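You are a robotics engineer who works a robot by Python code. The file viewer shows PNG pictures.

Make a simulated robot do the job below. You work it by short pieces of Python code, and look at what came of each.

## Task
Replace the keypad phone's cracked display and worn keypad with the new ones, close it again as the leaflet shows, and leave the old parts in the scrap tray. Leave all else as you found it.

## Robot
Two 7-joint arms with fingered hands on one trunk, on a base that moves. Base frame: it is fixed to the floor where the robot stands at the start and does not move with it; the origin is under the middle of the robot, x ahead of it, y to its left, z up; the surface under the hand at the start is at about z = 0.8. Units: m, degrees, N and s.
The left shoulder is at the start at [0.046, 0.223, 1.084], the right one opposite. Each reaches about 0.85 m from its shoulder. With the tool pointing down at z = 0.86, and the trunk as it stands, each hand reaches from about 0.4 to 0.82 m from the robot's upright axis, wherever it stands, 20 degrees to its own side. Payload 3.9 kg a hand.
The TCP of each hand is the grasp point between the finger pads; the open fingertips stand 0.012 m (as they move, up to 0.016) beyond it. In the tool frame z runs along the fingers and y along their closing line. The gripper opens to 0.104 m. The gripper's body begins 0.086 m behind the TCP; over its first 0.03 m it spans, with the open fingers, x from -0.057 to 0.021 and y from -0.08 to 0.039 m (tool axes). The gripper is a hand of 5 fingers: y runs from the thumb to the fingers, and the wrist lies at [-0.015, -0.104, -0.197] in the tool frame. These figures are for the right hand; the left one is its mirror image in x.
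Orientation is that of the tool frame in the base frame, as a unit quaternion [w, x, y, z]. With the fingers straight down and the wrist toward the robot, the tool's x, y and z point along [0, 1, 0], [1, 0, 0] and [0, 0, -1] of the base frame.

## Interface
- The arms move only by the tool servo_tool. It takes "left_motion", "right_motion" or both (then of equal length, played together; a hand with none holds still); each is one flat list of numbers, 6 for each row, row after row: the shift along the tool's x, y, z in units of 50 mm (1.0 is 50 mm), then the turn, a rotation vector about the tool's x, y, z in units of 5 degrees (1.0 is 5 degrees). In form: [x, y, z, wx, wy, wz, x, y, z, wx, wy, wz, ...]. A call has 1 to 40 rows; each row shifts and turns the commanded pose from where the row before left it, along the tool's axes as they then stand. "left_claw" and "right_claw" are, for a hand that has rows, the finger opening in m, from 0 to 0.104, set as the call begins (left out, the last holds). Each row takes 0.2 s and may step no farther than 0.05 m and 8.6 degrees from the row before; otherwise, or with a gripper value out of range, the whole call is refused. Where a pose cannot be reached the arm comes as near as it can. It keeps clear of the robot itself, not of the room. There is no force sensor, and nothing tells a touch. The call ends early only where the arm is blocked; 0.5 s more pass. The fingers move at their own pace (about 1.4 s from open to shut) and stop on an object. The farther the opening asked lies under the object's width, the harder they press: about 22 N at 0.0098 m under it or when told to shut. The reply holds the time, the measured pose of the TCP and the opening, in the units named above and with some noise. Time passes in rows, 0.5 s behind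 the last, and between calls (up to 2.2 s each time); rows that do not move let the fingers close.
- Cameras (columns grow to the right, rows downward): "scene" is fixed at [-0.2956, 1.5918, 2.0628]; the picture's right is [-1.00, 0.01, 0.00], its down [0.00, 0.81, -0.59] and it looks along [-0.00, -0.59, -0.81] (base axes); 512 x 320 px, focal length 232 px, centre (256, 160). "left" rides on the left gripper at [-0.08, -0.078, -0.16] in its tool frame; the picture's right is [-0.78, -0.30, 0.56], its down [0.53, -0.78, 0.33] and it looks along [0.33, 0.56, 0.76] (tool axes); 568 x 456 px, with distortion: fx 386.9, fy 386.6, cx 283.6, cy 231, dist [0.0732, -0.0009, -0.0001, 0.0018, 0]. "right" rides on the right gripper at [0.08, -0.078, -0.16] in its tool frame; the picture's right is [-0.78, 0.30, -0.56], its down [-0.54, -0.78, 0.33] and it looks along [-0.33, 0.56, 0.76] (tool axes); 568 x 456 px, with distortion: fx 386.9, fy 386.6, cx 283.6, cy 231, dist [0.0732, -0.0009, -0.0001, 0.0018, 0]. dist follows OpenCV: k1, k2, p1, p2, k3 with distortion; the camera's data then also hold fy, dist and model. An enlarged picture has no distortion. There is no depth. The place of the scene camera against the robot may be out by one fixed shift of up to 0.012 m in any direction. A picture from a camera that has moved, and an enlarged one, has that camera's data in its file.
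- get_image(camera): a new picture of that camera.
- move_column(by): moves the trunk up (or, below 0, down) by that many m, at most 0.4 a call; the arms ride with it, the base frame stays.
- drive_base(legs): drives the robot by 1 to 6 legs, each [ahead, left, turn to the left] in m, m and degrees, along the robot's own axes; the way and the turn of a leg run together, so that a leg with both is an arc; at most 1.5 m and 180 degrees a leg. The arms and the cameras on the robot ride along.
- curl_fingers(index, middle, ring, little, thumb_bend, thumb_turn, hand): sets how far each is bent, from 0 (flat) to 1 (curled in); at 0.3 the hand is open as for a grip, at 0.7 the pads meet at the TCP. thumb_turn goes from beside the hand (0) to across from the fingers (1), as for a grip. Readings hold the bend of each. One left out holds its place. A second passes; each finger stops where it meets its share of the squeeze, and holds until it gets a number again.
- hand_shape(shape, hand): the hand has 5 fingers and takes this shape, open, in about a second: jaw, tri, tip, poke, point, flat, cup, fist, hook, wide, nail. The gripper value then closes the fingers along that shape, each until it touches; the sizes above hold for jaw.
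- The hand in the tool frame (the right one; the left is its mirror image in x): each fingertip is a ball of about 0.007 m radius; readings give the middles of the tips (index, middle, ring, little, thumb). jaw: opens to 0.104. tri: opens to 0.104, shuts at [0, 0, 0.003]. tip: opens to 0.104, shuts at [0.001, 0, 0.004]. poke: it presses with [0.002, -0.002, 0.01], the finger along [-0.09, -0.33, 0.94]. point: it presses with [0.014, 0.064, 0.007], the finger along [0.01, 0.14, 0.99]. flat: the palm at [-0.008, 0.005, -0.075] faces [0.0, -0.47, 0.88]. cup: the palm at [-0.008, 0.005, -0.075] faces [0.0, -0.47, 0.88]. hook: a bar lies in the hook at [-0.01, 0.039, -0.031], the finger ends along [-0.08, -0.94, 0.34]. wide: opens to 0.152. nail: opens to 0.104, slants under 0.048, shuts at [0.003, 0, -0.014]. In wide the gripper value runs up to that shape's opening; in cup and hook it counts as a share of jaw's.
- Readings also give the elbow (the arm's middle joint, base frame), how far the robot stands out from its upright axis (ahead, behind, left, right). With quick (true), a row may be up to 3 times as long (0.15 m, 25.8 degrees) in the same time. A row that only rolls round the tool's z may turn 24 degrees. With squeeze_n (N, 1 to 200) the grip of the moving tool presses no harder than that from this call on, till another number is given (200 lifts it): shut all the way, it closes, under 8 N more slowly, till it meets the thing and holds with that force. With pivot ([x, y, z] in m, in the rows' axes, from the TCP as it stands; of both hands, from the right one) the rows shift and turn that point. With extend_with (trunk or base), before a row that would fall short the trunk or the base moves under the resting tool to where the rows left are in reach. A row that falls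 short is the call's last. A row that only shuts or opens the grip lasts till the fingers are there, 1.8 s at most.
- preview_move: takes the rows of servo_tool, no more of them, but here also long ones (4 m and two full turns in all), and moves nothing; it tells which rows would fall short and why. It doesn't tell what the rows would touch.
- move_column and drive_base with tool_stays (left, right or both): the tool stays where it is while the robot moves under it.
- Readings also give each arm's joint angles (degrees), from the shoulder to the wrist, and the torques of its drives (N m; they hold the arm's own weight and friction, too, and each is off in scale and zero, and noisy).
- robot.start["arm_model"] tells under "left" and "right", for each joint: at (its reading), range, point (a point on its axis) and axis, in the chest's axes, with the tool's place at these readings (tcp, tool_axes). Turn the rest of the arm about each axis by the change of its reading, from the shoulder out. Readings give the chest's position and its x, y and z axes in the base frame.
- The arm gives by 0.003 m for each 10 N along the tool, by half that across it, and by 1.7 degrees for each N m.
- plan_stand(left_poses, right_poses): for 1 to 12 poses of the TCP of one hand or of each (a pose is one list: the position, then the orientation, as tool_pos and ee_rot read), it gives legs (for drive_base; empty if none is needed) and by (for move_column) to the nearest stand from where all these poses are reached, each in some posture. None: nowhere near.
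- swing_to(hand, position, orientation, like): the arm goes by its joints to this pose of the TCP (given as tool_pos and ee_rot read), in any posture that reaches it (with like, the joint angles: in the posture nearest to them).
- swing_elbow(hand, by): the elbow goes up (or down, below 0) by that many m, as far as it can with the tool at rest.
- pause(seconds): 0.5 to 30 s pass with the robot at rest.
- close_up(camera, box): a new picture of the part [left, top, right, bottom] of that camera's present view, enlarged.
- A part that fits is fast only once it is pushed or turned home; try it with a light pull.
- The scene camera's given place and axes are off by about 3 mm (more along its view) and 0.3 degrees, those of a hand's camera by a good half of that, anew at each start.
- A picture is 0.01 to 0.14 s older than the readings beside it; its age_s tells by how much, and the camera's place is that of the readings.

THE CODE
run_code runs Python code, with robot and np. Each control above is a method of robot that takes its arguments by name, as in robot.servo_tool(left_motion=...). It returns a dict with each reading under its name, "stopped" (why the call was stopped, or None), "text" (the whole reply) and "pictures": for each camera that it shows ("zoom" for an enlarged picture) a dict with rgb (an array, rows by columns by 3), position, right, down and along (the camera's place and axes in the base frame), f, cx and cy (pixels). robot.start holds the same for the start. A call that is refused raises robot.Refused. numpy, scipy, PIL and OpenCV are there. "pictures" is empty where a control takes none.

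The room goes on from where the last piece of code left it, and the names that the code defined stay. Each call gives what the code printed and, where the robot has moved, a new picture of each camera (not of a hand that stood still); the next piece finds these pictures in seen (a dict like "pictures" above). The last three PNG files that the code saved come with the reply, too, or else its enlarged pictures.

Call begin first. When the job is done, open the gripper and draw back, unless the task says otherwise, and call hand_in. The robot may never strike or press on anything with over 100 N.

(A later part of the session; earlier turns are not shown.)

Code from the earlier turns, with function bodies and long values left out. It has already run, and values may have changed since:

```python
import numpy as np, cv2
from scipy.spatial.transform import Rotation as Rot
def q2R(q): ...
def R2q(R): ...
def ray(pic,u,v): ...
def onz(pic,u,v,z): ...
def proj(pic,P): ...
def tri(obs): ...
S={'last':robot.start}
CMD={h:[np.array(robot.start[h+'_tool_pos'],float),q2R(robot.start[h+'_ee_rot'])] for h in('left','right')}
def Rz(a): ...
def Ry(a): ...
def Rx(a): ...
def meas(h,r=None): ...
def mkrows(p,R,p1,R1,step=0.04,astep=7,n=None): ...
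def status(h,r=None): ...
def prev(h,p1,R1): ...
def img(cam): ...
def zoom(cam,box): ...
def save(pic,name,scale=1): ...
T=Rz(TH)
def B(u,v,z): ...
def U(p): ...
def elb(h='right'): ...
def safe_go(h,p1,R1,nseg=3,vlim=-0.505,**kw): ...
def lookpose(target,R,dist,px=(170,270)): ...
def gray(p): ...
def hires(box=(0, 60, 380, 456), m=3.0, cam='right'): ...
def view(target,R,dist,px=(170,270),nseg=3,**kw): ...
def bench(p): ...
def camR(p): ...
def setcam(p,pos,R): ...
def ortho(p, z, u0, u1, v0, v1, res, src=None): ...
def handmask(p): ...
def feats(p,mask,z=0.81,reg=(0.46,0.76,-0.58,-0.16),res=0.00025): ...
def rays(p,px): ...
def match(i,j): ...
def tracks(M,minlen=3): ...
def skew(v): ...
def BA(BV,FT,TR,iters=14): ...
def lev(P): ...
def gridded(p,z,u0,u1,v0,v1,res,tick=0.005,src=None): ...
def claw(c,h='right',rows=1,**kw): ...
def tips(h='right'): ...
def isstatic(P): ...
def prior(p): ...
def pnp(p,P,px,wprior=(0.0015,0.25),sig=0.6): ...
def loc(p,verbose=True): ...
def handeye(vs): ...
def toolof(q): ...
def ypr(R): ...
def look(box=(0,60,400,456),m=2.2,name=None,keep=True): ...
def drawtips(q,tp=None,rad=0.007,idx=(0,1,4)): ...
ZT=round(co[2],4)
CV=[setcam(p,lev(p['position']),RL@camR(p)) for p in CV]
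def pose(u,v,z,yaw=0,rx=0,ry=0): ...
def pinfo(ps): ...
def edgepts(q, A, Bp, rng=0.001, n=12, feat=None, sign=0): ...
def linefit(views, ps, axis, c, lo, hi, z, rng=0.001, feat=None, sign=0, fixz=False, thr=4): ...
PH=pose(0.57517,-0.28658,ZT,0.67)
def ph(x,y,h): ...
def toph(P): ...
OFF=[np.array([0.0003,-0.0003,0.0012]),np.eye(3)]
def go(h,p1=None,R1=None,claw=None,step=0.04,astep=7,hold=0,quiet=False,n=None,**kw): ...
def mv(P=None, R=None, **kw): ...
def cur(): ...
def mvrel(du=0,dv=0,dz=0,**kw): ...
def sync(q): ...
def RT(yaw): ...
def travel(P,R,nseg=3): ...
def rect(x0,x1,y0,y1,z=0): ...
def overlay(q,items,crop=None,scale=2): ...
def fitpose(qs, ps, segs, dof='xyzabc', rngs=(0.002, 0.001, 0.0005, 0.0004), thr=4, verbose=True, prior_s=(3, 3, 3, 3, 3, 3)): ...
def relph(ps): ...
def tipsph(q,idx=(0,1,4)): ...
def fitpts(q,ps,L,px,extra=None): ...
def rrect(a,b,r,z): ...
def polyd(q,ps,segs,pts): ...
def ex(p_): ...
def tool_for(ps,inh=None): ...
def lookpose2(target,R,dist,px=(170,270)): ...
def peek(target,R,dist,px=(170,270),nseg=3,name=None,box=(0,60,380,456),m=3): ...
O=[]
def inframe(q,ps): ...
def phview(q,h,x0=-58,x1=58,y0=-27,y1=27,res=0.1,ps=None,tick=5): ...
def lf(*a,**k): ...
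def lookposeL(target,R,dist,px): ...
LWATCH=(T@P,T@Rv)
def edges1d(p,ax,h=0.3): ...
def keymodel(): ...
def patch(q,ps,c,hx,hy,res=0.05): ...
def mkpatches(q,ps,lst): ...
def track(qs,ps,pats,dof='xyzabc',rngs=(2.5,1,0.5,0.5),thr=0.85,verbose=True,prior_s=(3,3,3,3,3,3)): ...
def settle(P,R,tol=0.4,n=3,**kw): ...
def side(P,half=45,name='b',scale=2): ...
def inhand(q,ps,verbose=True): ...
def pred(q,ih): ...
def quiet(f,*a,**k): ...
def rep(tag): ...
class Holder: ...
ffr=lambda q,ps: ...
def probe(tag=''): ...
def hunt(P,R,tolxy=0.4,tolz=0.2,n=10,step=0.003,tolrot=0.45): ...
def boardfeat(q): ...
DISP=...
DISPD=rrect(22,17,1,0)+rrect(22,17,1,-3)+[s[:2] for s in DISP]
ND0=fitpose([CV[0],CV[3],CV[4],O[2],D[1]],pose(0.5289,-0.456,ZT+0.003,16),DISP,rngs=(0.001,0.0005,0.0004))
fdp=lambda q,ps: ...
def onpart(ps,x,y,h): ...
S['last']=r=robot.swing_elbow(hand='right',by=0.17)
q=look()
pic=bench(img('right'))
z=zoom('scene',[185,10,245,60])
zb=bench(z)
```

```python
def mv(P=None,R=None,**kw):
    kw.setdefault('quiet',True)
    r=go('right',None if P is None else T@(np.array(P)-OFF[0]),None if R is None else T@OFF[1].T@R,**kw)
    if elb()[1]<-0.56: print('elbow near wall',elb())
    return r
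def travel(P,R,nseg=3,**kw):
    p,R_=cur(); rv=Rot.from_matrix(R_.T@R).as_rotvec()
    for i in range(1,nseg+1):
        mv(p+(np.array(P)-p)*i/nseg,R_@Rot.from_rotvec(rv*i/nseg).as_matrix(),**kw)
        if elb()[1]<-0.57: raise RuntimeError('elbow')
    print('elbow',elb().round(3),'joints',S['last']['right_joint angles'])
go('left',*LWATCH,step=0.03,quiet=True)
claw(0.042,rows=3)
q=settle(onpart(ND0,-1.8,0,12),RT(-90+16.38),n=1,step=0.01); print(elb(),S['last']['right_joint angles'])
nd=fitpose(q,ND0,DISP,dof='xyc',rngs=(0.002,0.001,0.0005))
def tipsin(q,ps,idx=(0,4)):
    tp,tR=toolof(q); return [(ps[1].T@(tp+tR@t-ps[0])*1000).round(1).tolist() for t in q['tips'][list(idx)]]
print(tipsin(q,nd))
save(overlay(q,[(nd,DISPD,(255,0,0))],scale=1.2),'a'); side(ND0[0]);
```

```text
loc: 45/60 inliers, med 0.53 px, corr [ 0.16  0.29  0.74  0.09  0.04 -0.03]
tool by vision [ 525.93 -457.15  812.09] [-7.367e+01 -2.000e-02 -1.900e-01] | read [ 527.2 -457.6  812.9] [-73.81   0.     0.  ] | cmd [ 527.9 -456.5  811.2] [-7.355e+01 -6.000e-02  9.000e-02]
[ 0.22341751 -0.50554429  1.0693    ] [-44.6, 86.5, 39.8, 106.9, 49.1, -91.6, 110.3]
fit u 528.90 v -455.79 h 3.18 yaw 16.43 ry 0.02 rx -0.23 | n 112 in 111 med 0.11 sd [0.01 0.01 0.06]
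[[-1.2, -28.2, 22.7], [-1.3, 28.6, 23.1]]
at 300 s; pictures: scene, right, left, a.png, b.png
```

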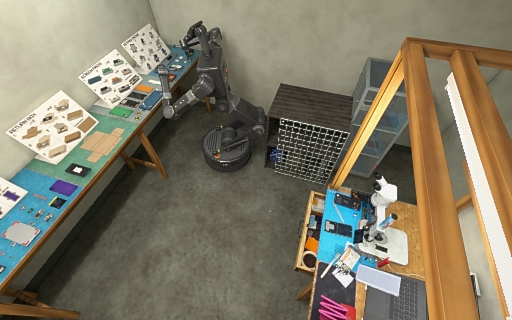

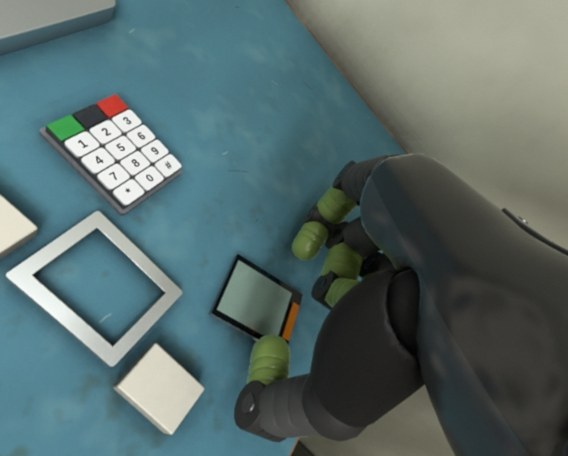

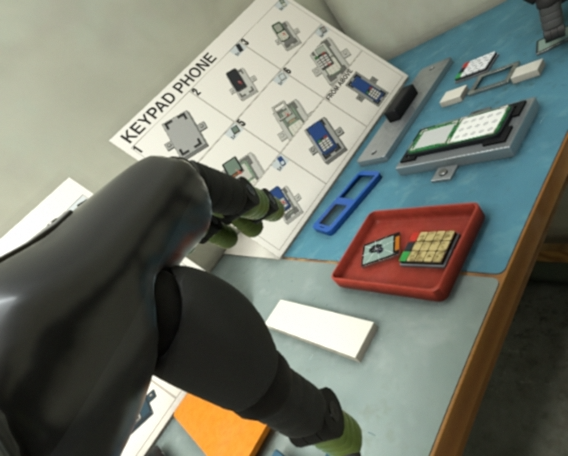

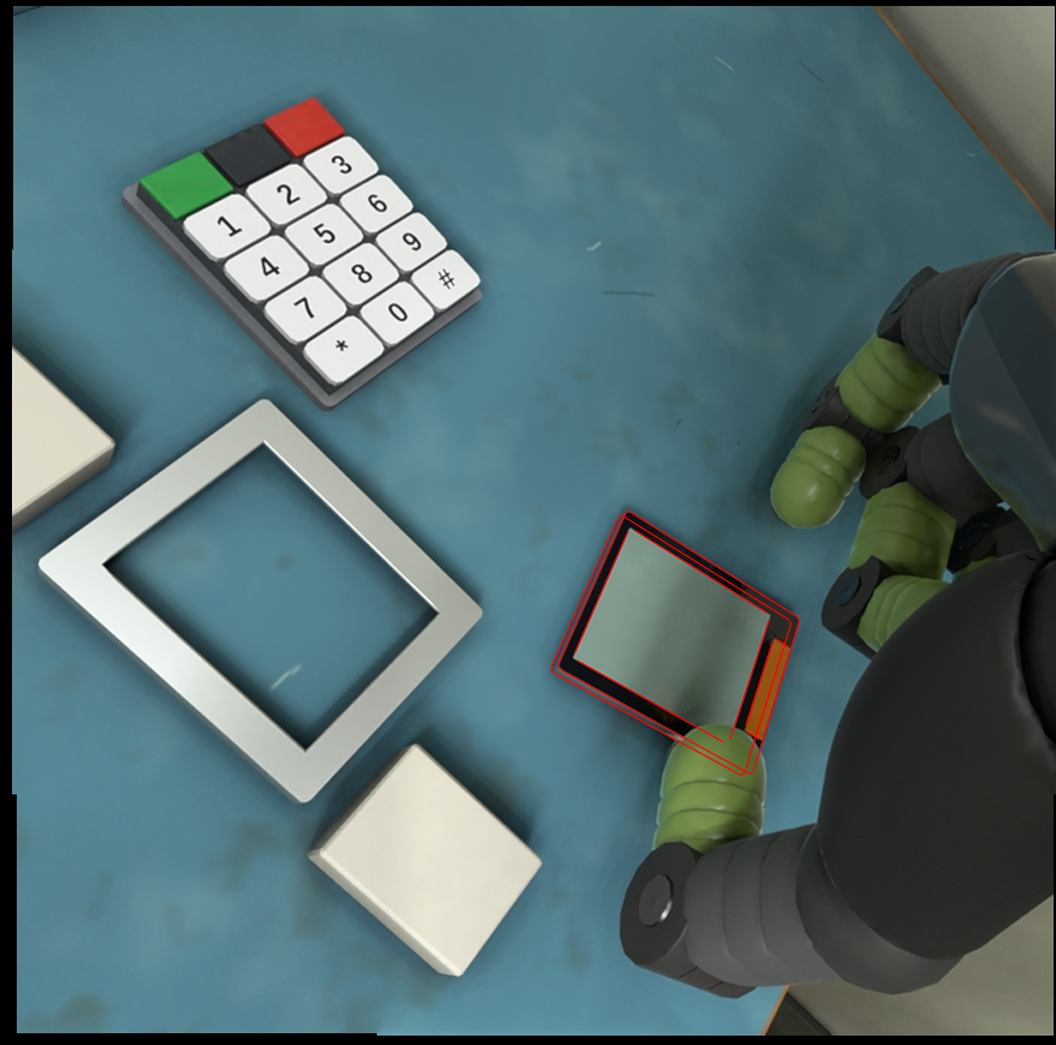

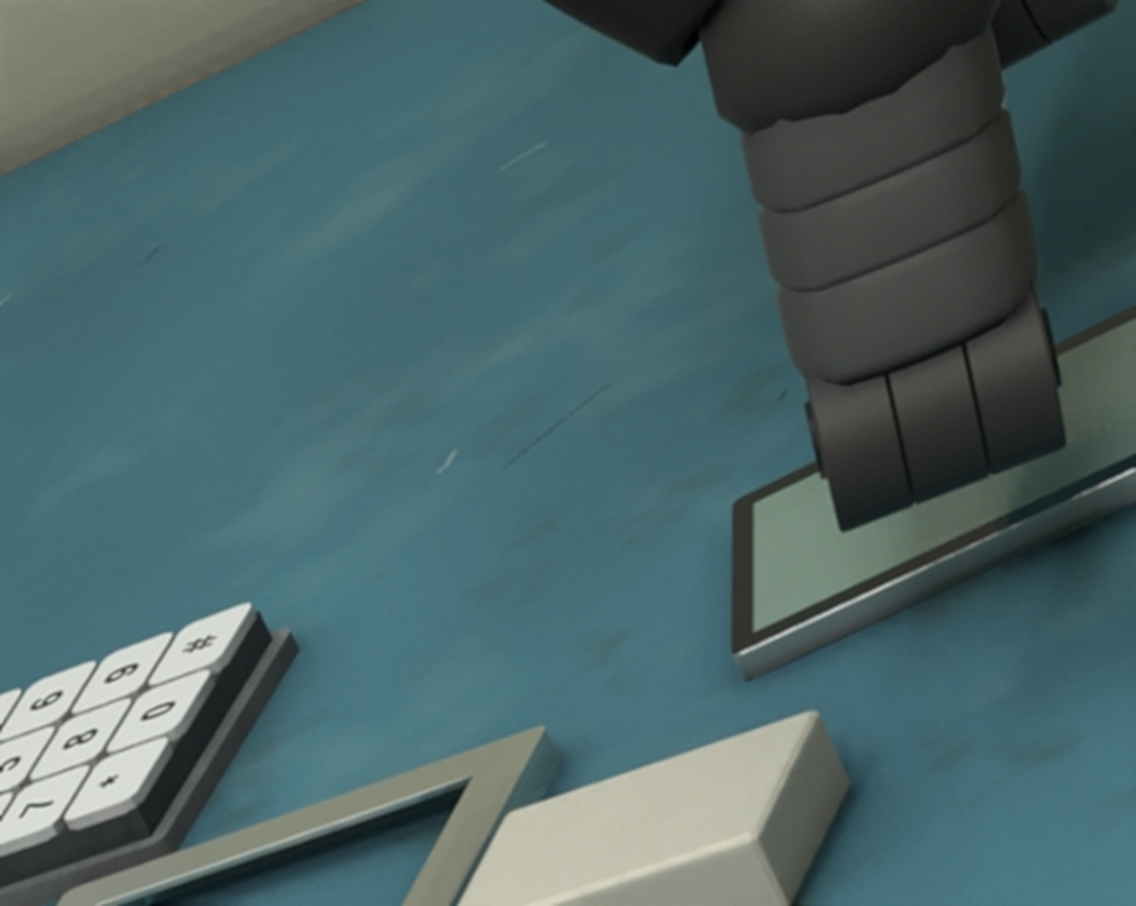

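```python
claw(0.038,rows=3)
q=hunt(onpart(ND0,-2.0,0,-3.5),RT(-90+16.38),tolxy=0.7,tolz=0.7); print(tipsin(q,nd),S['last']['right_joint torques'])
mv(onpart(ND0,-2.0,0,-7.7),hold=1,step=0.002); q=look(); print(tipsin(q,nd),S['last']['right_joint torques'],(toolof(q)[0][2]-ZT)*1000)
save(overlay(q,[(nd,DISPD,(255,0,0))],scale=1.2),'a'); side(ND0[0]);
```

```text
try 0 [ 0.74  0.75 -0.29] [ 0.25  0.15 -0.04] 31
  try 1 [0.38 0.05 1.01] [-0.06  0.09 -0.03] 37
  try 2 [-0.28 -0.    0.27] [-0.06  0.11 -0.03] 33
[[-0.3, -25.7, 8.2], [-1.2, 25.8, 9.2]] [4.8, 8.63, 8.92, -0.16, -0.64, -0.33, 0.1]
loc: 38/49 inliers, med 0.66 px, corr [-0.47  0.24 -0.12  0.02  0.02 -0.12]
tool by vision [ 527.14 -455.86  793.71] [-73.64  -0.14  -0.11] | read [ 526.9 -455.9  794. ] [-7.369e+01 -3.000e-02  1.100e-01] | cmd [ 528.1 -456.5  792. ] [-7.344e+01  1.600e-01  6.000e-02]
[[0.3, -25.4, 4.3], [-0.6, 26.1, 5.2]] [5.01, 9.05, 9.14, 0.02, -0.5, -0.39, 0.12] -7.186611749676053
at 305 s; pictures: scene, right, a.png, b.png
```

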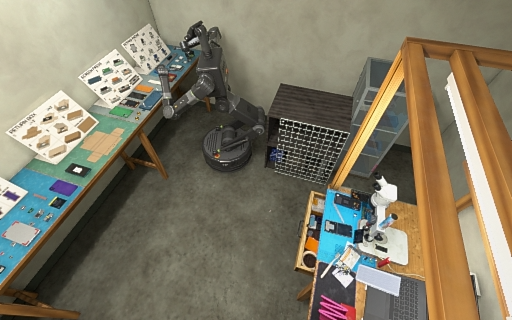

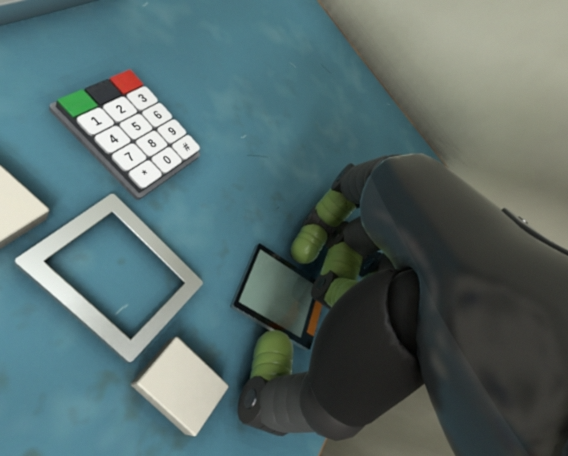

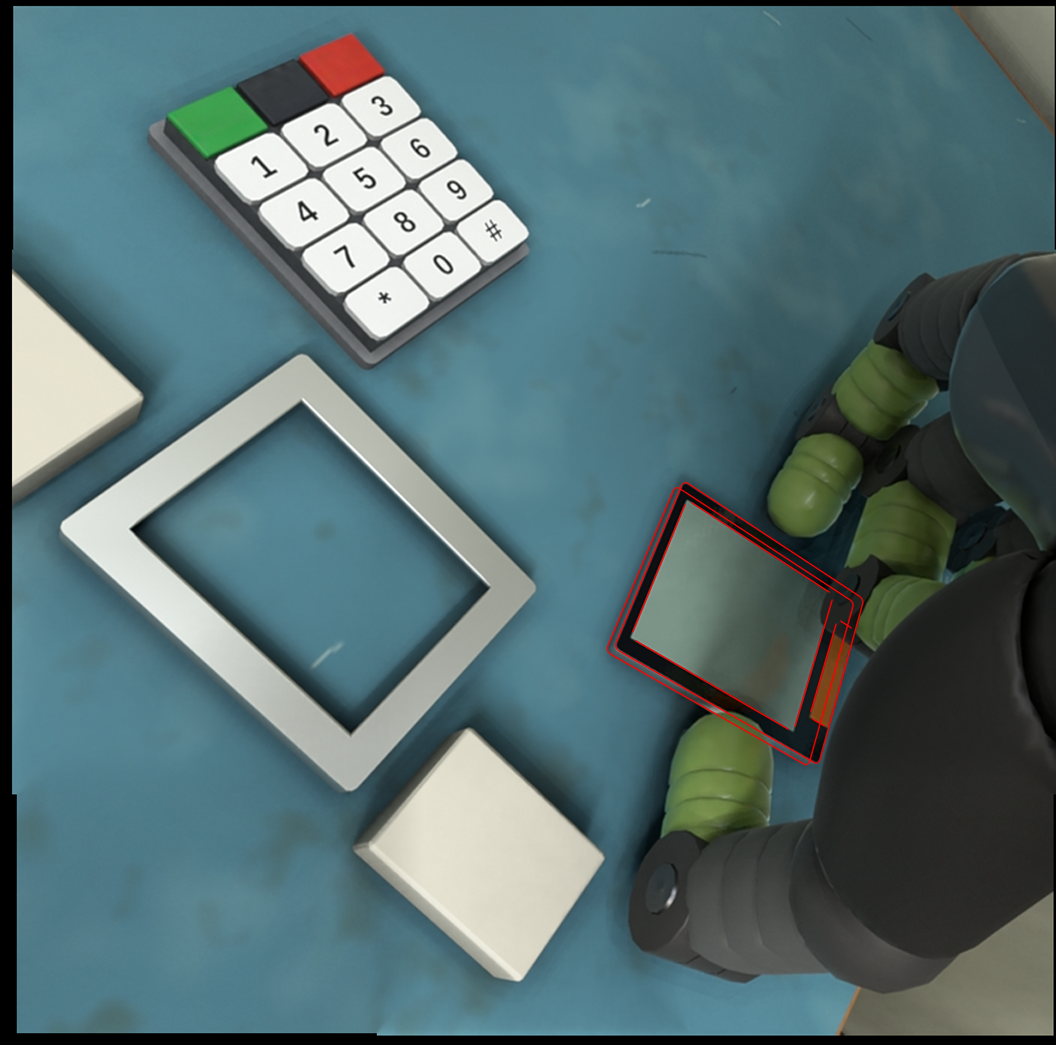

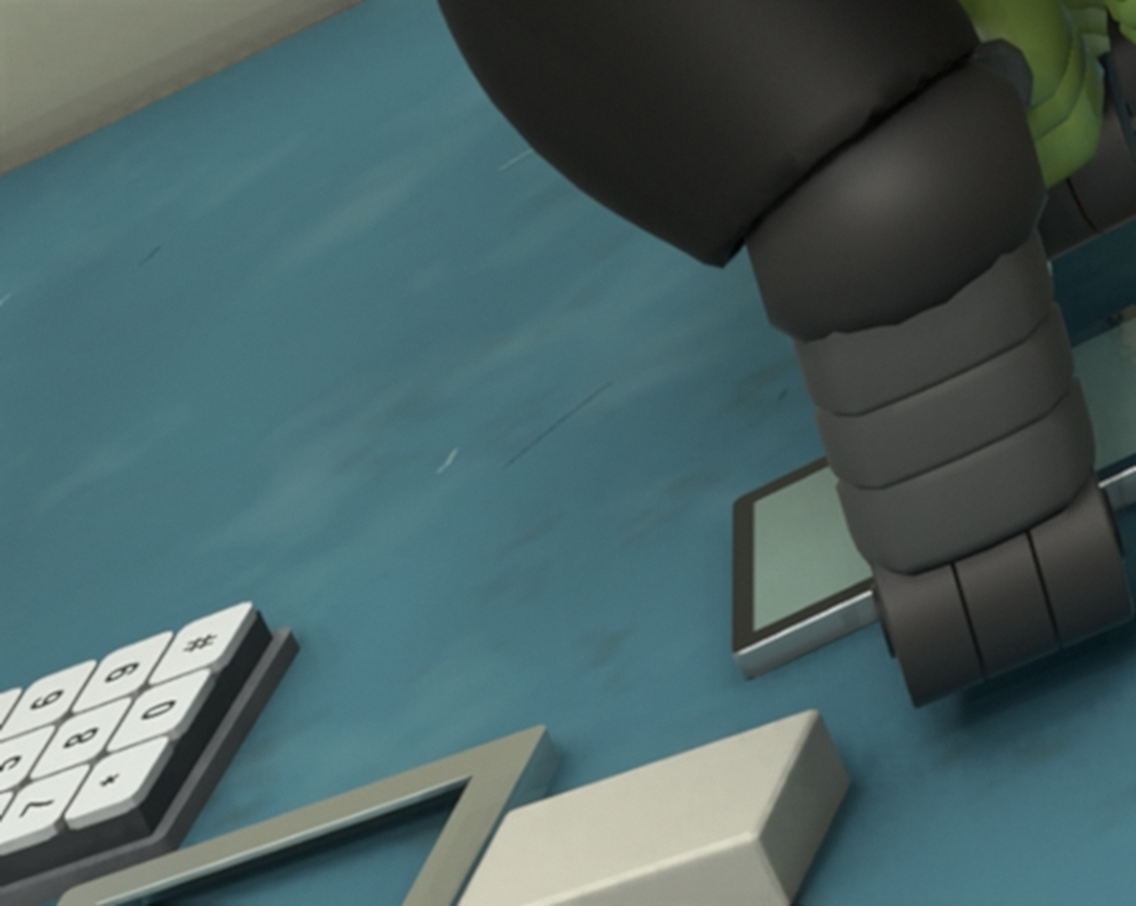

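```python
mvrel(dz=-0.9,hold=1); q=look(); print(tipsin(q,nd),S['last']['right_joint torques'],(toolof(q)[0][2]-ZT)*1000)
r=claw(0.0,rows=1,squeeze_n=5); print(r['right_finger_gap'],r['right_joint torques'])
q=look(); dp=fdp(q,nd); print(tipsin(q,dp)); H=Holder(fdp,inhand(q,dp))
mvrel(dz=7,step=0.0035,hold=1); H.see(); print(pinfo(H.ps),tipsin(H.q,H.ps))
save(overlay(H.q,[(H.ps,DISPD,(255,0,0))],(380,300,880,800),2),'a'); side(ND0[0]);
```

```text
loc: 34/46 inliers, med 0.65 px, corr [-0.41  0.08 -0.02 -0.01 -0.03 -0.14]
tool by vision [ 527.79 -456.23  793.21] [-7.362e+01 -1.000e-01 -7.000e-02] | read [ 528.3 -457.1  793.1] [-7.369e+01 -3.000e-02  1.100e-01] | cmd [ 528.1 -456.5  791.1] [-7.344e+01  1.600e-01  6.000e-02]
[[0.3, -24.9, 3.7], [-0.1, 25.6, 4.7]] [5.02, 8.16, 8.59, 0.29, -0.57, -0.53, 0.15] -7.692222084602296
0.0294 [4.92, 8.3, 8.67, 0.2, -0.44, -0.26, 0.07]
loc: 25/38 inliers, med 0.57 px, corr [-0.37 -0.01 -0.04 -0.04 -0.02 -0.14]
tool by vision [ 527.16 -456.04  793.19] [-7.368e+01 -1.300e-01 -5.000e-02] | read [ 526.4 -454.6  792.2] [-7.369e+01 -3.000e-02  1.100e-01] | cmd [ 528.1 -456.5  791.1] [-7.344e+01  1.600e-01  6.000e-02]
fit u 528.90 v -454.83 h 3.45 yaw 17.26 ry -0.16 rx 0.08 | n 105 in 103 med 0.05 sd [0.06 0.11 0.17 0.15 0.11 0.07]
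[[0.4, -21.4, 2.8], [0.7, 22.4, 3.8]]
   in hand [  1.98  -0.68 -11.17] [ 0.1  -0.3   0.94] gap 0.0294
 part x -47.93 y -167.46 h 8.52 yaw 16.45 ry 2.95 rx 1.03 | tool [ -49.7  -168.57   -1.86] inh [  1.98  -0.58 -10.38] [1.06 2.86 0.77] n 41 12 gap 0.0283
u 529.20 v -454.59 h 8.52 yaw 17.12 ry 2.95 rx 1.03 [[-0.6, -20.4, 2.7], [0.4, 22.6, 4.2]]
at 308 s; pictures: scene, right, a.png, b.png
```

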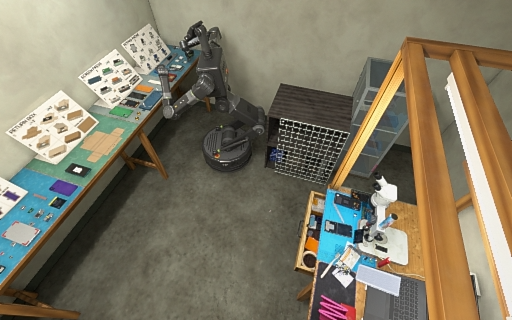

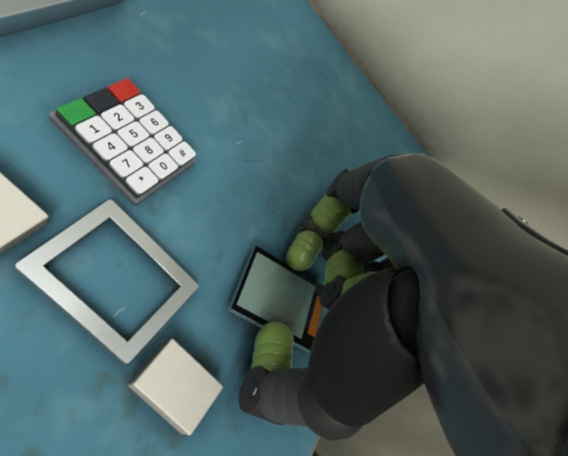

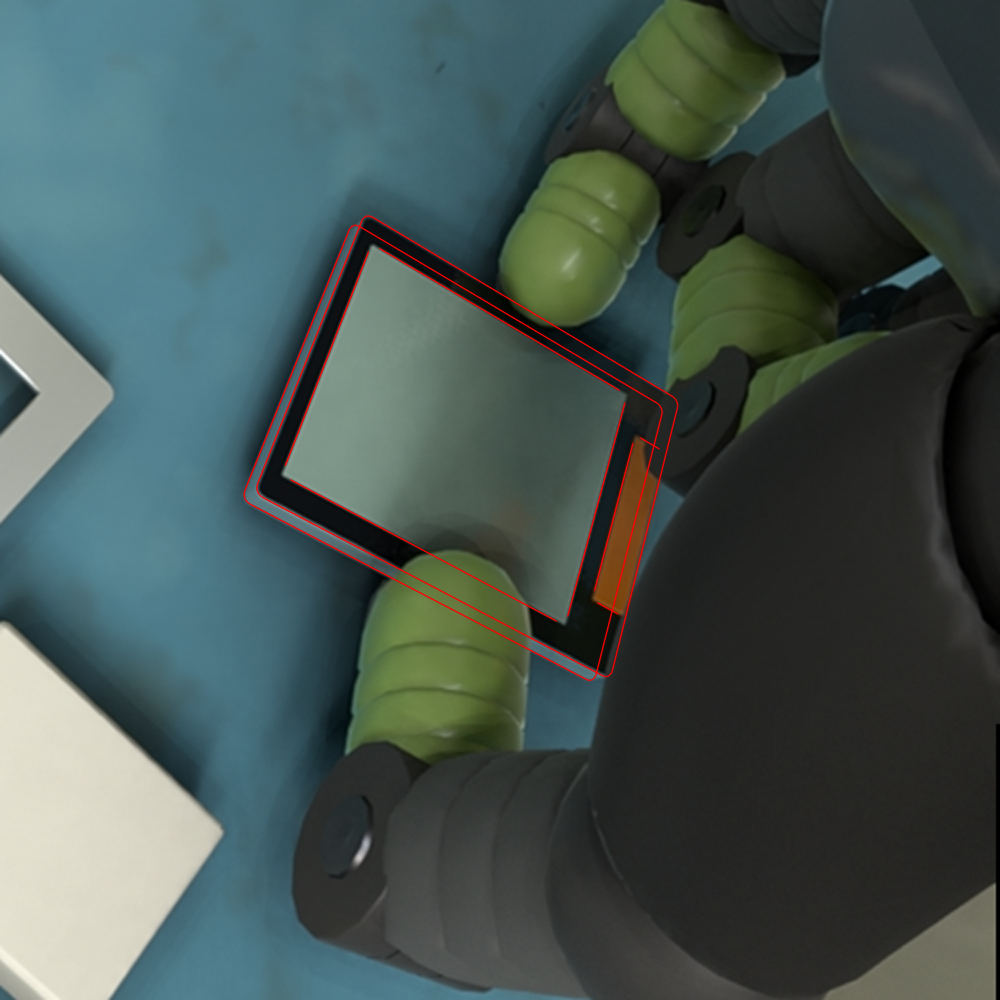

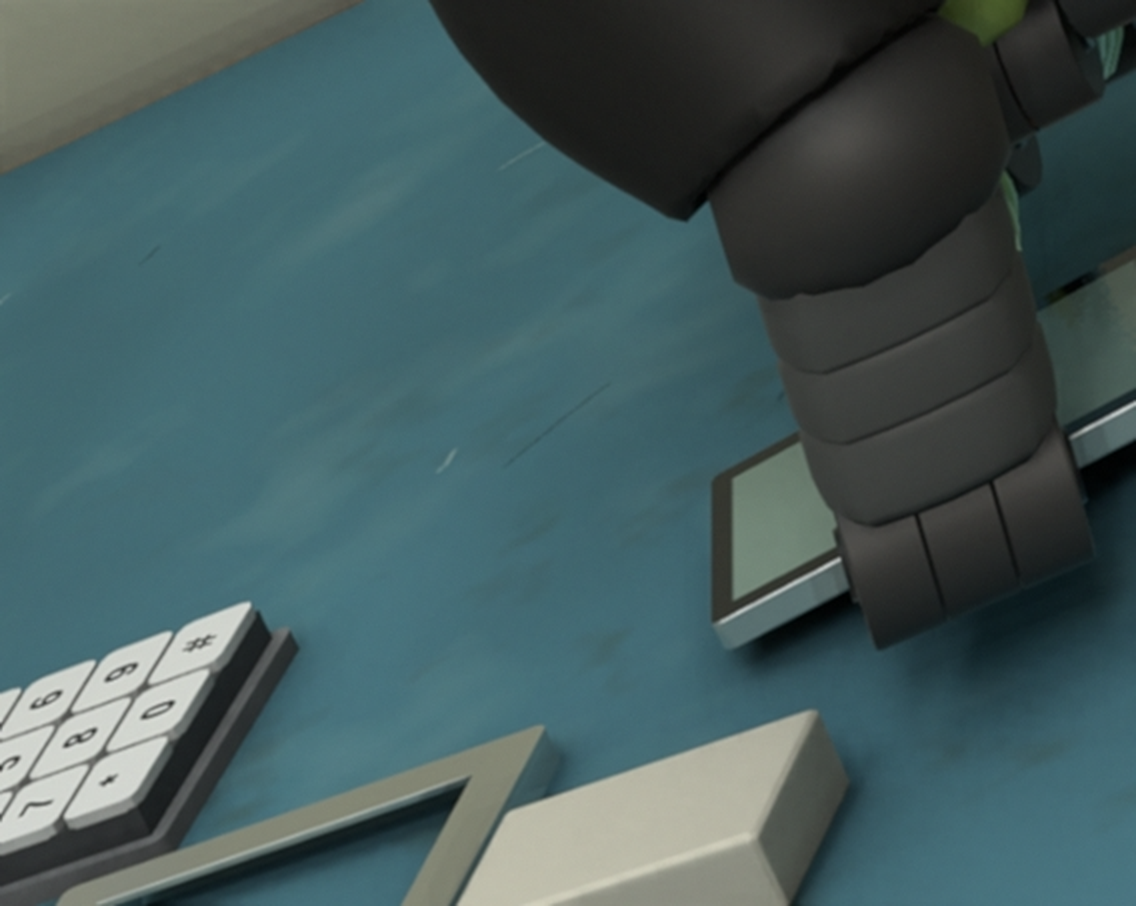

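```python
mvrel(dz=36,step=0.009)
P,R=tool_for((ph(26.17,0.1,42),PH[1]),H.ih); mv(P,R,step=0.018,astep=4,hold=1); print(elb(),S['last']['right_joint angles'])
H.offs=[]; H.see()
H.to(26.17,0.1,32,step=0.005); H.see()
H.to(26.17,0.1,29); H.see()
H.to(26.17,0.1,27.8); H.see()
save(overlay(H.q,[(H.ps,DISPD,(255,0,0))],(380,300,880,800),2),'a'); side(ph(26,0,26));
```

```text
[ 0.38234744 -0.3604749   1.1787    ] [-53.9, 130.6, 35.3, 93.2, 83.3, -87.6, 147.2]
 part x 25.74 y -1.71 h 41.18 yaw -0.34 ry 2.05 rx 0.11 | tool [24.17 -2.43 30.9 ] inh [  2.1   -0.59 -10.19] [1.   5.13 0.63] n 69 12 gap 0.0282
 part x 27.63 y 0.21 h 32.41 yaw 0.34 ry 0.30 rx -0.08 | tool [26.41 -0.53 22.14] inh [  2.09  -0.57 -10.14] [0.98 5.22 0.63] n 68 12 gap 0.0282
 part x 27.09 y 0.33 h 28.72 yaw -0.14 ry -0.07 rx 0.07 | tool [25.94 -0.37 18.45] inh [  2.09  -0.56 -10.13] [0.98 5.24 0.63] n 57 12 gap 0.0282
 part x 27.09 y 0.73 h 27.09 yaw -0.15 ry -0.04 rx 0.09 | tool [25.94  0.03 16.81] inh [  2.09  -0.57 -10.14] [0.98 5.25 0.63] n 64 12 gap 0.0282
at 314 s; pictures: scene, right, a.png, b.png
```

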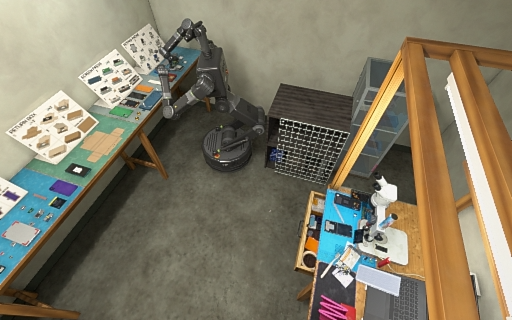

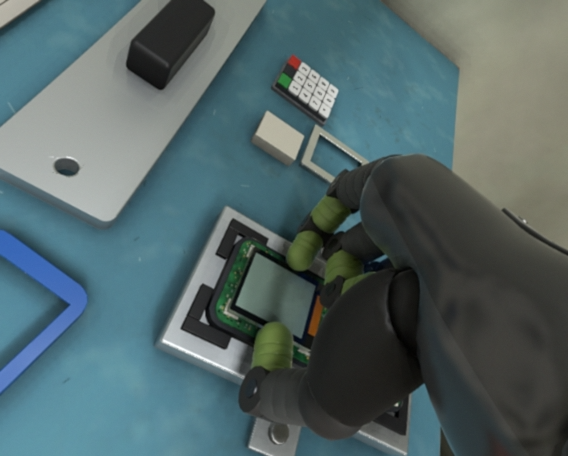

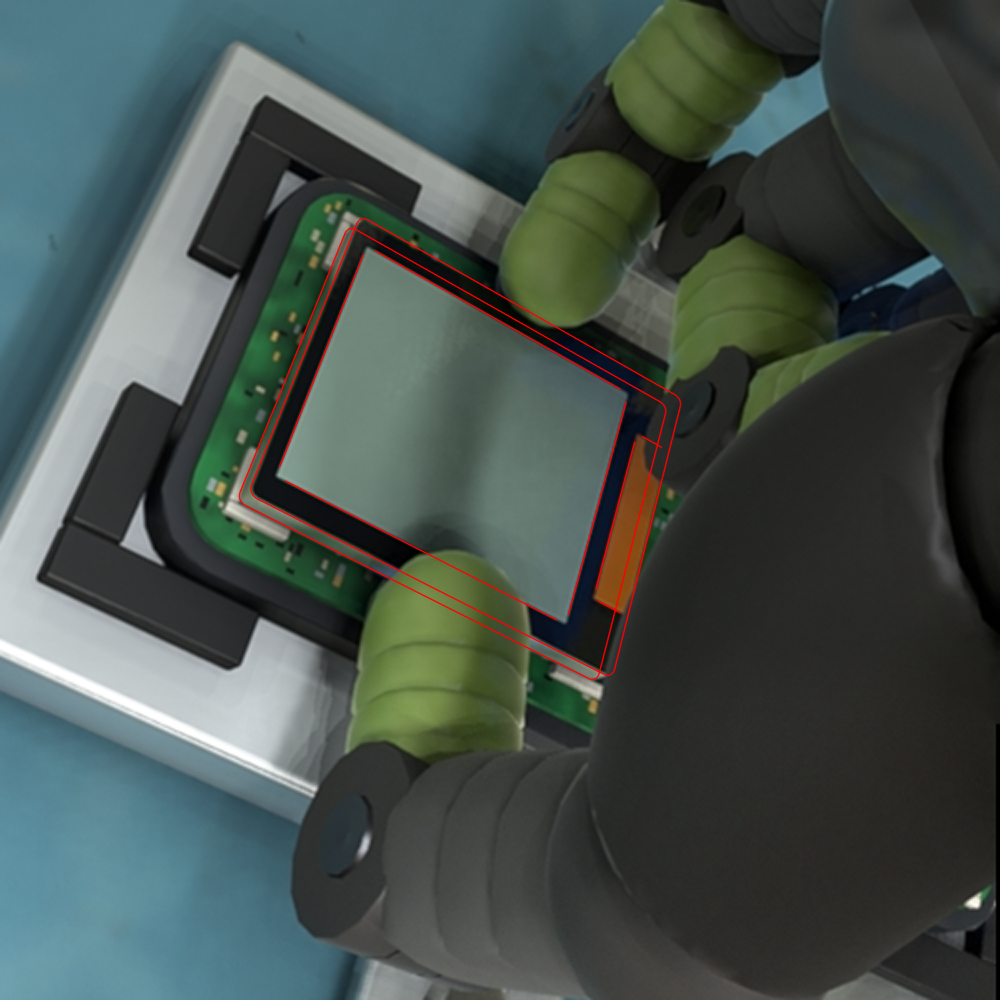

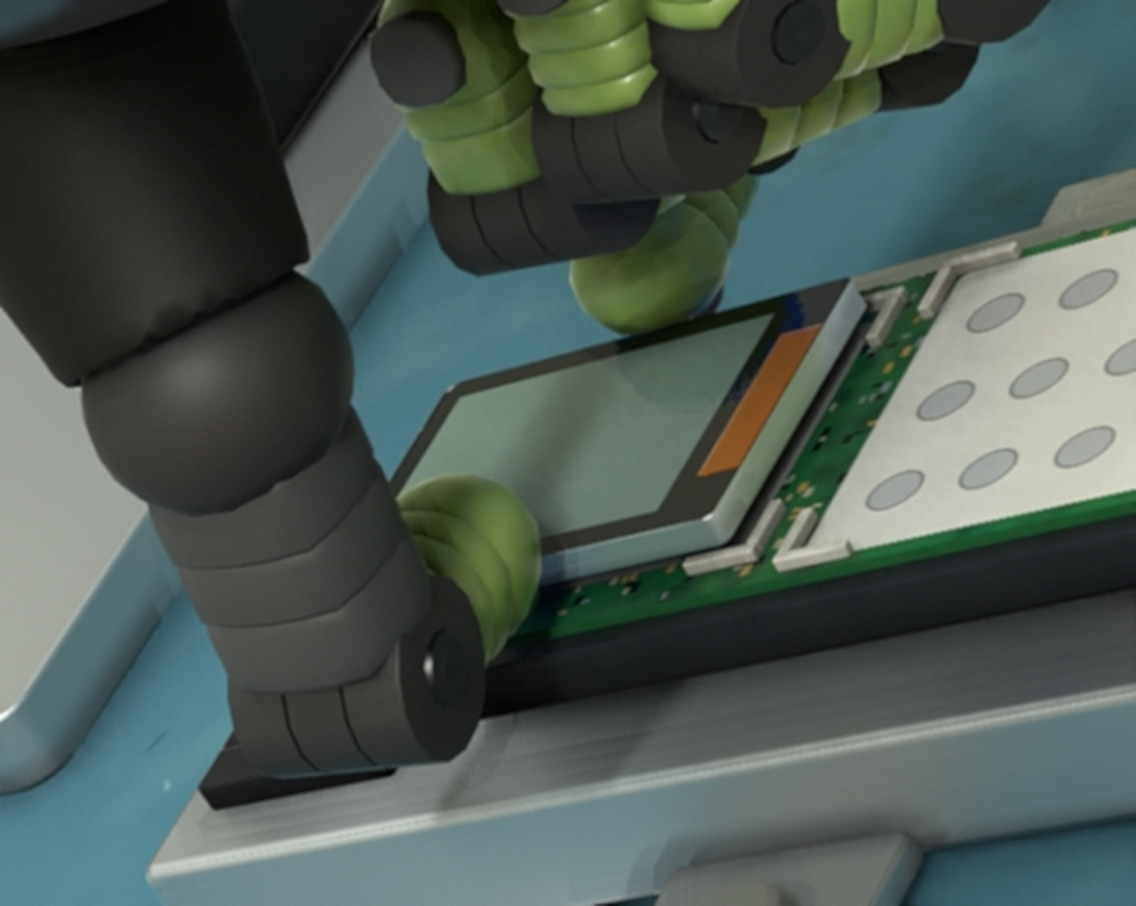

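```python
def align(H,x,y,h,tol=0.25,n=8,tolyaw=0.35):
    for i in range(n):
        p0=CMD['right'][0].copy(); H.avg(); P,R=tool_for((ph(x,y,h),PH[1]),H.ih)
        if np.linalg.norm(P-cur()[0])<0.0007: mvrel(dz=1.0)
        H.to(x,y,h); H.see('align')
        if abs(H.p[0]-x)<tol and abs(H.p[1]-y)<tol and abs(H.e[0])<tolyaw: return True
    return False
H.offs=H.offs[1:]
ok=align(H,26.17,0.1,26.9); print(ok)
if ok:
    H.to(26.17,0.1,24.8,step=0.001); H.see('down'); print(S['last']['right_joint torques'])
save(overlay(H.q,[(H.ps,DISPD,(255,0,0))],(380,300,880,800),2),'a'); side(ph(26,0,26));
```

```text
align part x 25.76 y 0.69 h 26.74 yaw -0.14 ry -0.06 rx 0.08 | tool [ 2.462e+01 -1.000e-02  1.647e+01] inh [  2.09  -0.56 -10.13] [0.97 5.27 0.63] n 64 12 gap 0.0282
align part x 25.53 y 0.80 h 27.72 yaw -0.19 ry -0.03 rx 0.12 | tool [24.37  0.11 17.45] inh [  2.09  -0.56 -10.14] [0.98 5.28 0.63] n 66 12 gap 0.0282
align part x 26.90 y 0.79 h 27.80 yaw -2.74 ry 0.14 rx -2.44 | tool [25.23 -0.3  17.27] inh [  2.6   -0.96 -10.35] [-1.72  5.42 -1.82] n 62 12 gap 0.0292
align part x 26.63 y 0.23 h 27.06 yaw 1.60 ry 0.33 rx -0.03 | tool [25.14 -0.57 16.67] inh [  2.48  -0.99 -10.18] [-1.37  5.64 -0.32] n 55 12 gap 0.0283
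align part x 26.66 y -0.21 h 27.05 yaw 0.86 ry -0.01 rx -0.24 | tool [25.25 -1.03 16.71] inh [  2.43  -0.99 -10.14] [-1.26  5.64  0.21] n 49 12 gap 0.0283
align part x 25.58 y -0.27 h 27.07 yaw 0.32 ry 0.22 rx -0.24 | tool [24.14 -1.07 16.75] inh [  2.42  -0.98 -10.12] [-1.27  5.68  0.21] n 48 12 gap 0.0283
align part x 25.00 y -0.18 h 26.56 yaw -0.15 ry -0.23 rx -0.13 | tool [23.63 -0.95 16.22] inh [  2.42  -0.98 -10.12] [-1.26  5.7   0.21] n 40 12 gap 0.0283
align part x 25.13 y -0.18 h 27.23 yaw 0.24 ry 0.63 rx 1.54 | tool [24.42 -0.41 17.15] inh [ 1.75 -0.44 -9.94] [0.38 6.57 0.53] n 48 12 gap 0.0281
False
at 322 s; pictures: scene, a.png, b.png
```

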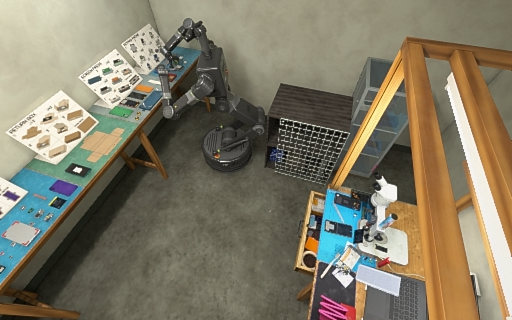

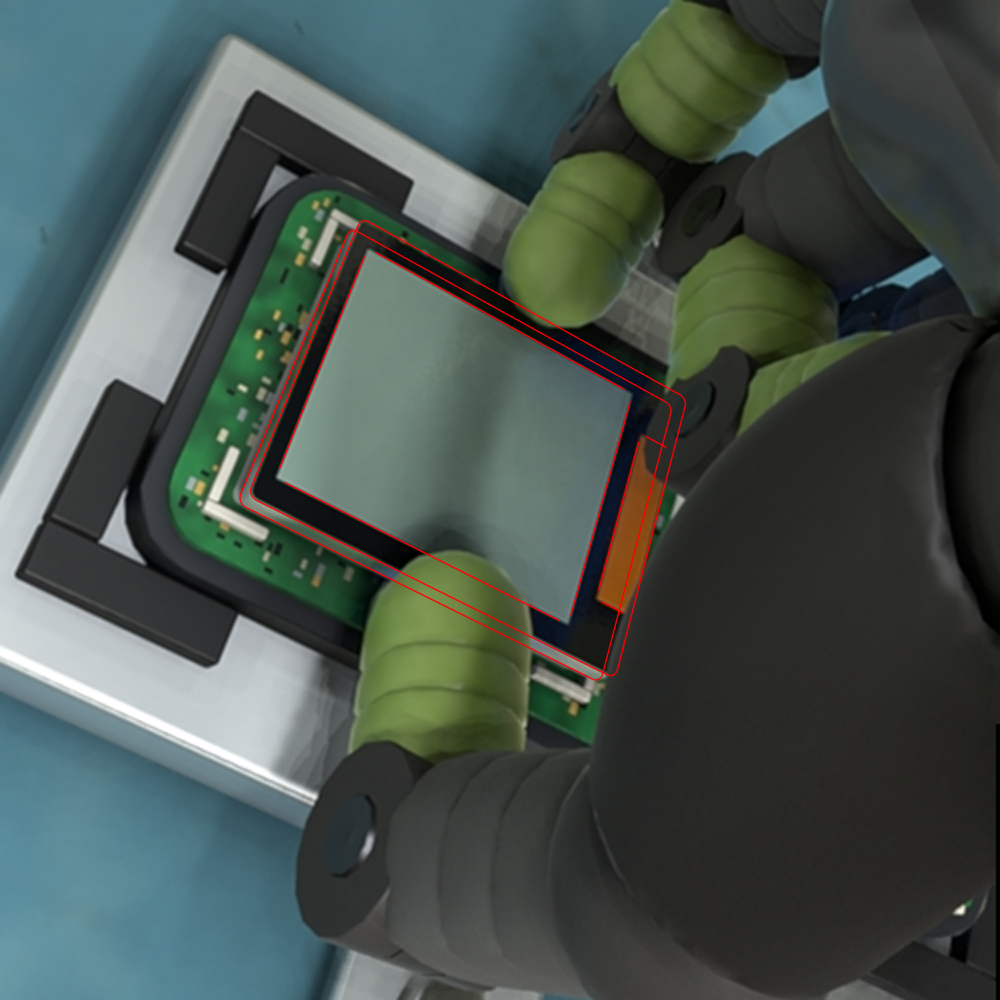

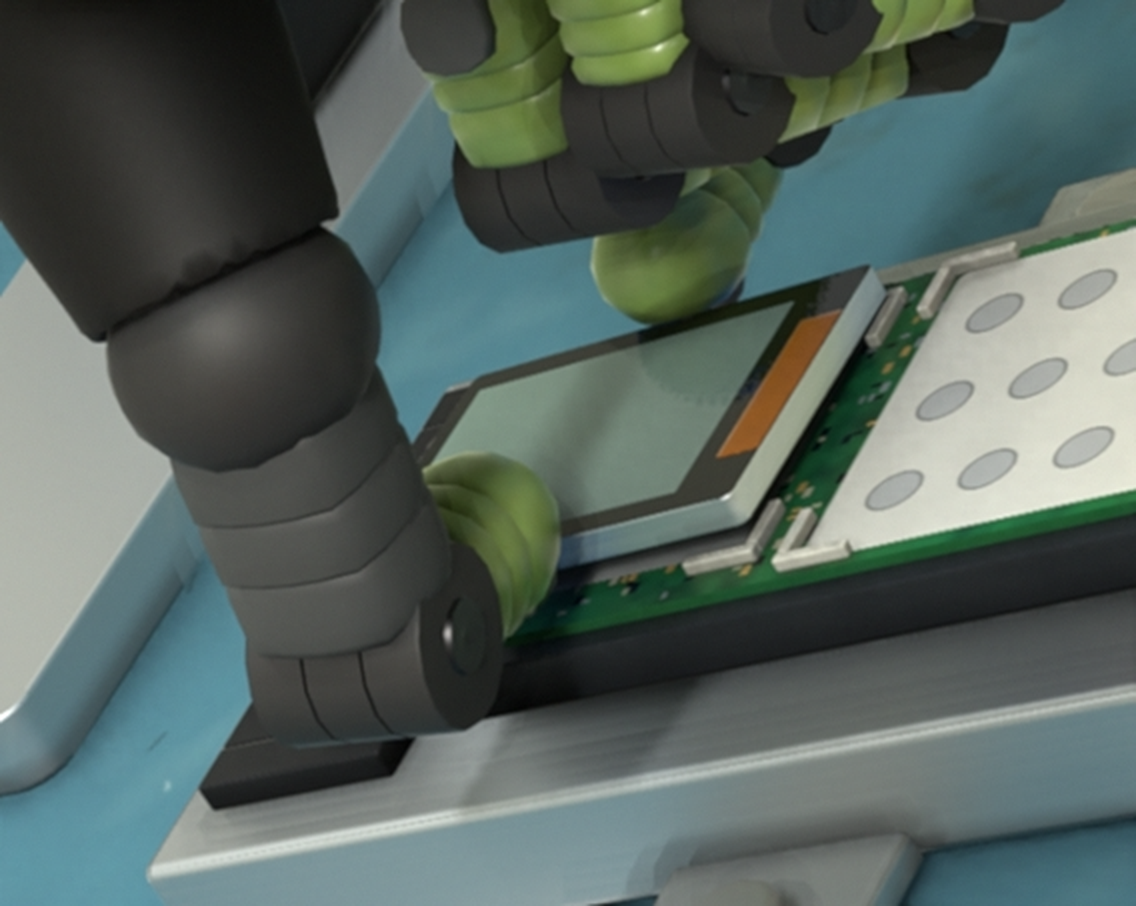

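```python
for o in H.offs: print((o[0]*1000).round(2),np.degrees(Rot.from_matrix(o[1]).as_rotvec()).round(2))
print(S['last']['right_joint angles'],S['last']['chest position'],S['last']['right_joint torques'],(tips()[[0,4]]*1000).round(1))
for i in range(4):
    S['last']=robot.pause(seconds=1.0); H.see('wait')
side(ph(26,0,26),scale=1);
```

```text
[-0.16 -1.51  1.06] [ 0.02  0.2  -0.04]
[ 0.06 -1.31  0.56] [ 0.13 -0.01 -0.34]
[ 0.35 -0.83  0.02] [ 0.16  0.01 -0.41]
[-0.31 -0.61  0.39] [ 0.19 -0.01 -0.4 ]
[-0.67 -0.35  1.32] [ 0.24  0.01 -0.48]
[ 0.07 -0.45  1.22] [ 0.32  0.05 -0.57]
[ 0.41 -0.51  1.09] [-0.09  0.14 -0.38]
[ 0.42 -0.85  1.2 ] [-0.17  0.03 -0.13]
[-0.54 -0.96  1.4 ] [-0.15  0.23 -0.07]
[-1.03 -1.01  0.87] [-0.16 -0.13 -0.44]
[-0.53 -0.59  1.73] [-0.22 -0.16 -0.44]
[-54.3, 128.9, 34.7, 95.7, 80.5, -84.0, 150.4] [0.0075, -0.0026, 1.0906] [10.84, 5.56, 7.04, -1.62, -0.41, -0.69, 0.14] [[  1.7  20.3 -13. ]
 [  1.7 -22.8 -14.9]]
wait part x 25.17 y -0.13 h 27.27 yaw 0.35 ry 0.66 rx 1.70 | tool [24.49 -0.32 17.21] inh [ 1.71 -0.41 -9.93] [0.52 6.6  0.62] n 47 12 gap 0.0281
wait part x 25.14 y -0.16 h 27.29 yaw 0.36 ry 0.66 rx 1.72 | tool [24.46 -0.35 17.24] inh [ 1.71 -0.4  -9.93] [0.52 6.6  0.62] n 43 12 gap 0.0281
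wait part x 25.11 y -0.24 h 27.15 yaw 0.36 ry 0.70 rx 1.70 | tool [24.43 -0.43 17.09] inh [ 1.71 -0.4  -9.93] [0.53 6.61 0.61] n 53 12 gap 0.0281
wait part x 25.12 y -0.16 h 27.23 yaw 0.35 ry 0.64 rx 1.70 | tool [24.45 -0.35 17.17] inh [ 1.71 -0.4  -9.93] [0.52 6.6  0.62] n 50 12 gap 0.0281
at 326 s; pictures: scene, b.png
```

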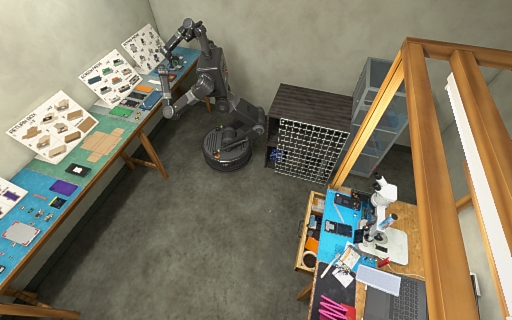

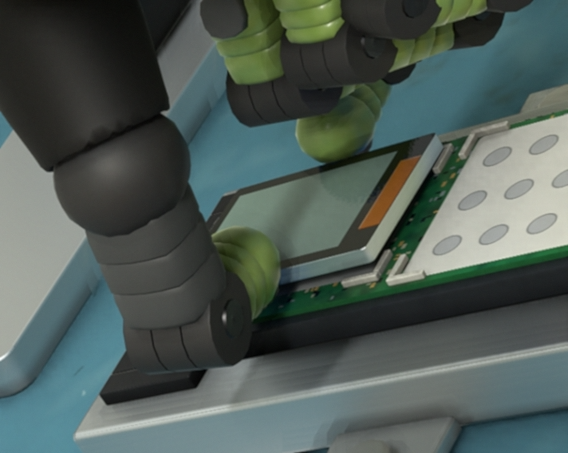

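```python
def avg2(s,k=8,w=0.55):
    uniq=[s.offs[0]]
    for o in s.offs[1:]:
        if np.linalg.norm(o[0]-uniq[-1][0])>0.00015: uniq.append(o)
        else: uniq[-1]=o
    m=np.mean([o[0] for o in uniq[-k:]],0); OFF[0]=w*uniq[-1][0]+(1-w)*m
    OFF[1]=Rot.from_matrix(np.array([o[1] for o in uniq[-3:]])).mean().as_matrix()
Holder.avg=avg2
H.to(26.17,0.1,26.9,step=0.001); H.see('level')
H.to(26.17,0.1,25.2,step=0.0008); H.see('down'); print(S['last']['right_joint torques'])
save(overlay(H.q,[(H.ps,DISPD,(255,0,0))],(380,300,880,800),2),'a'); side(ph(26,0,26));
```

```text
level part x 26.28 y 0.26 h 26.79 yaw 0.34 ry 0.42 rx 0.06 | tool [25.67 -0.21 16.75] inh [ 1.71 -0.4  -9.92] [0.55 6.74 0.62] n 57 12 gap 0.0281
down part x 26.33 y 0.58 h 25.13 yaw -0.02 ry -0.42 rx 0.49 | tool [25.78  0.21 15.01] inh [ 1.71 -0.33 -9.98] [0.81 6.22 0.56] n 57 12 gap 0.0281
[10.77, 5.31, 6.62, -1.61, -0.32, -0.69, 0.07]
at 328 s; pictures: scene, a.png, b.png
```

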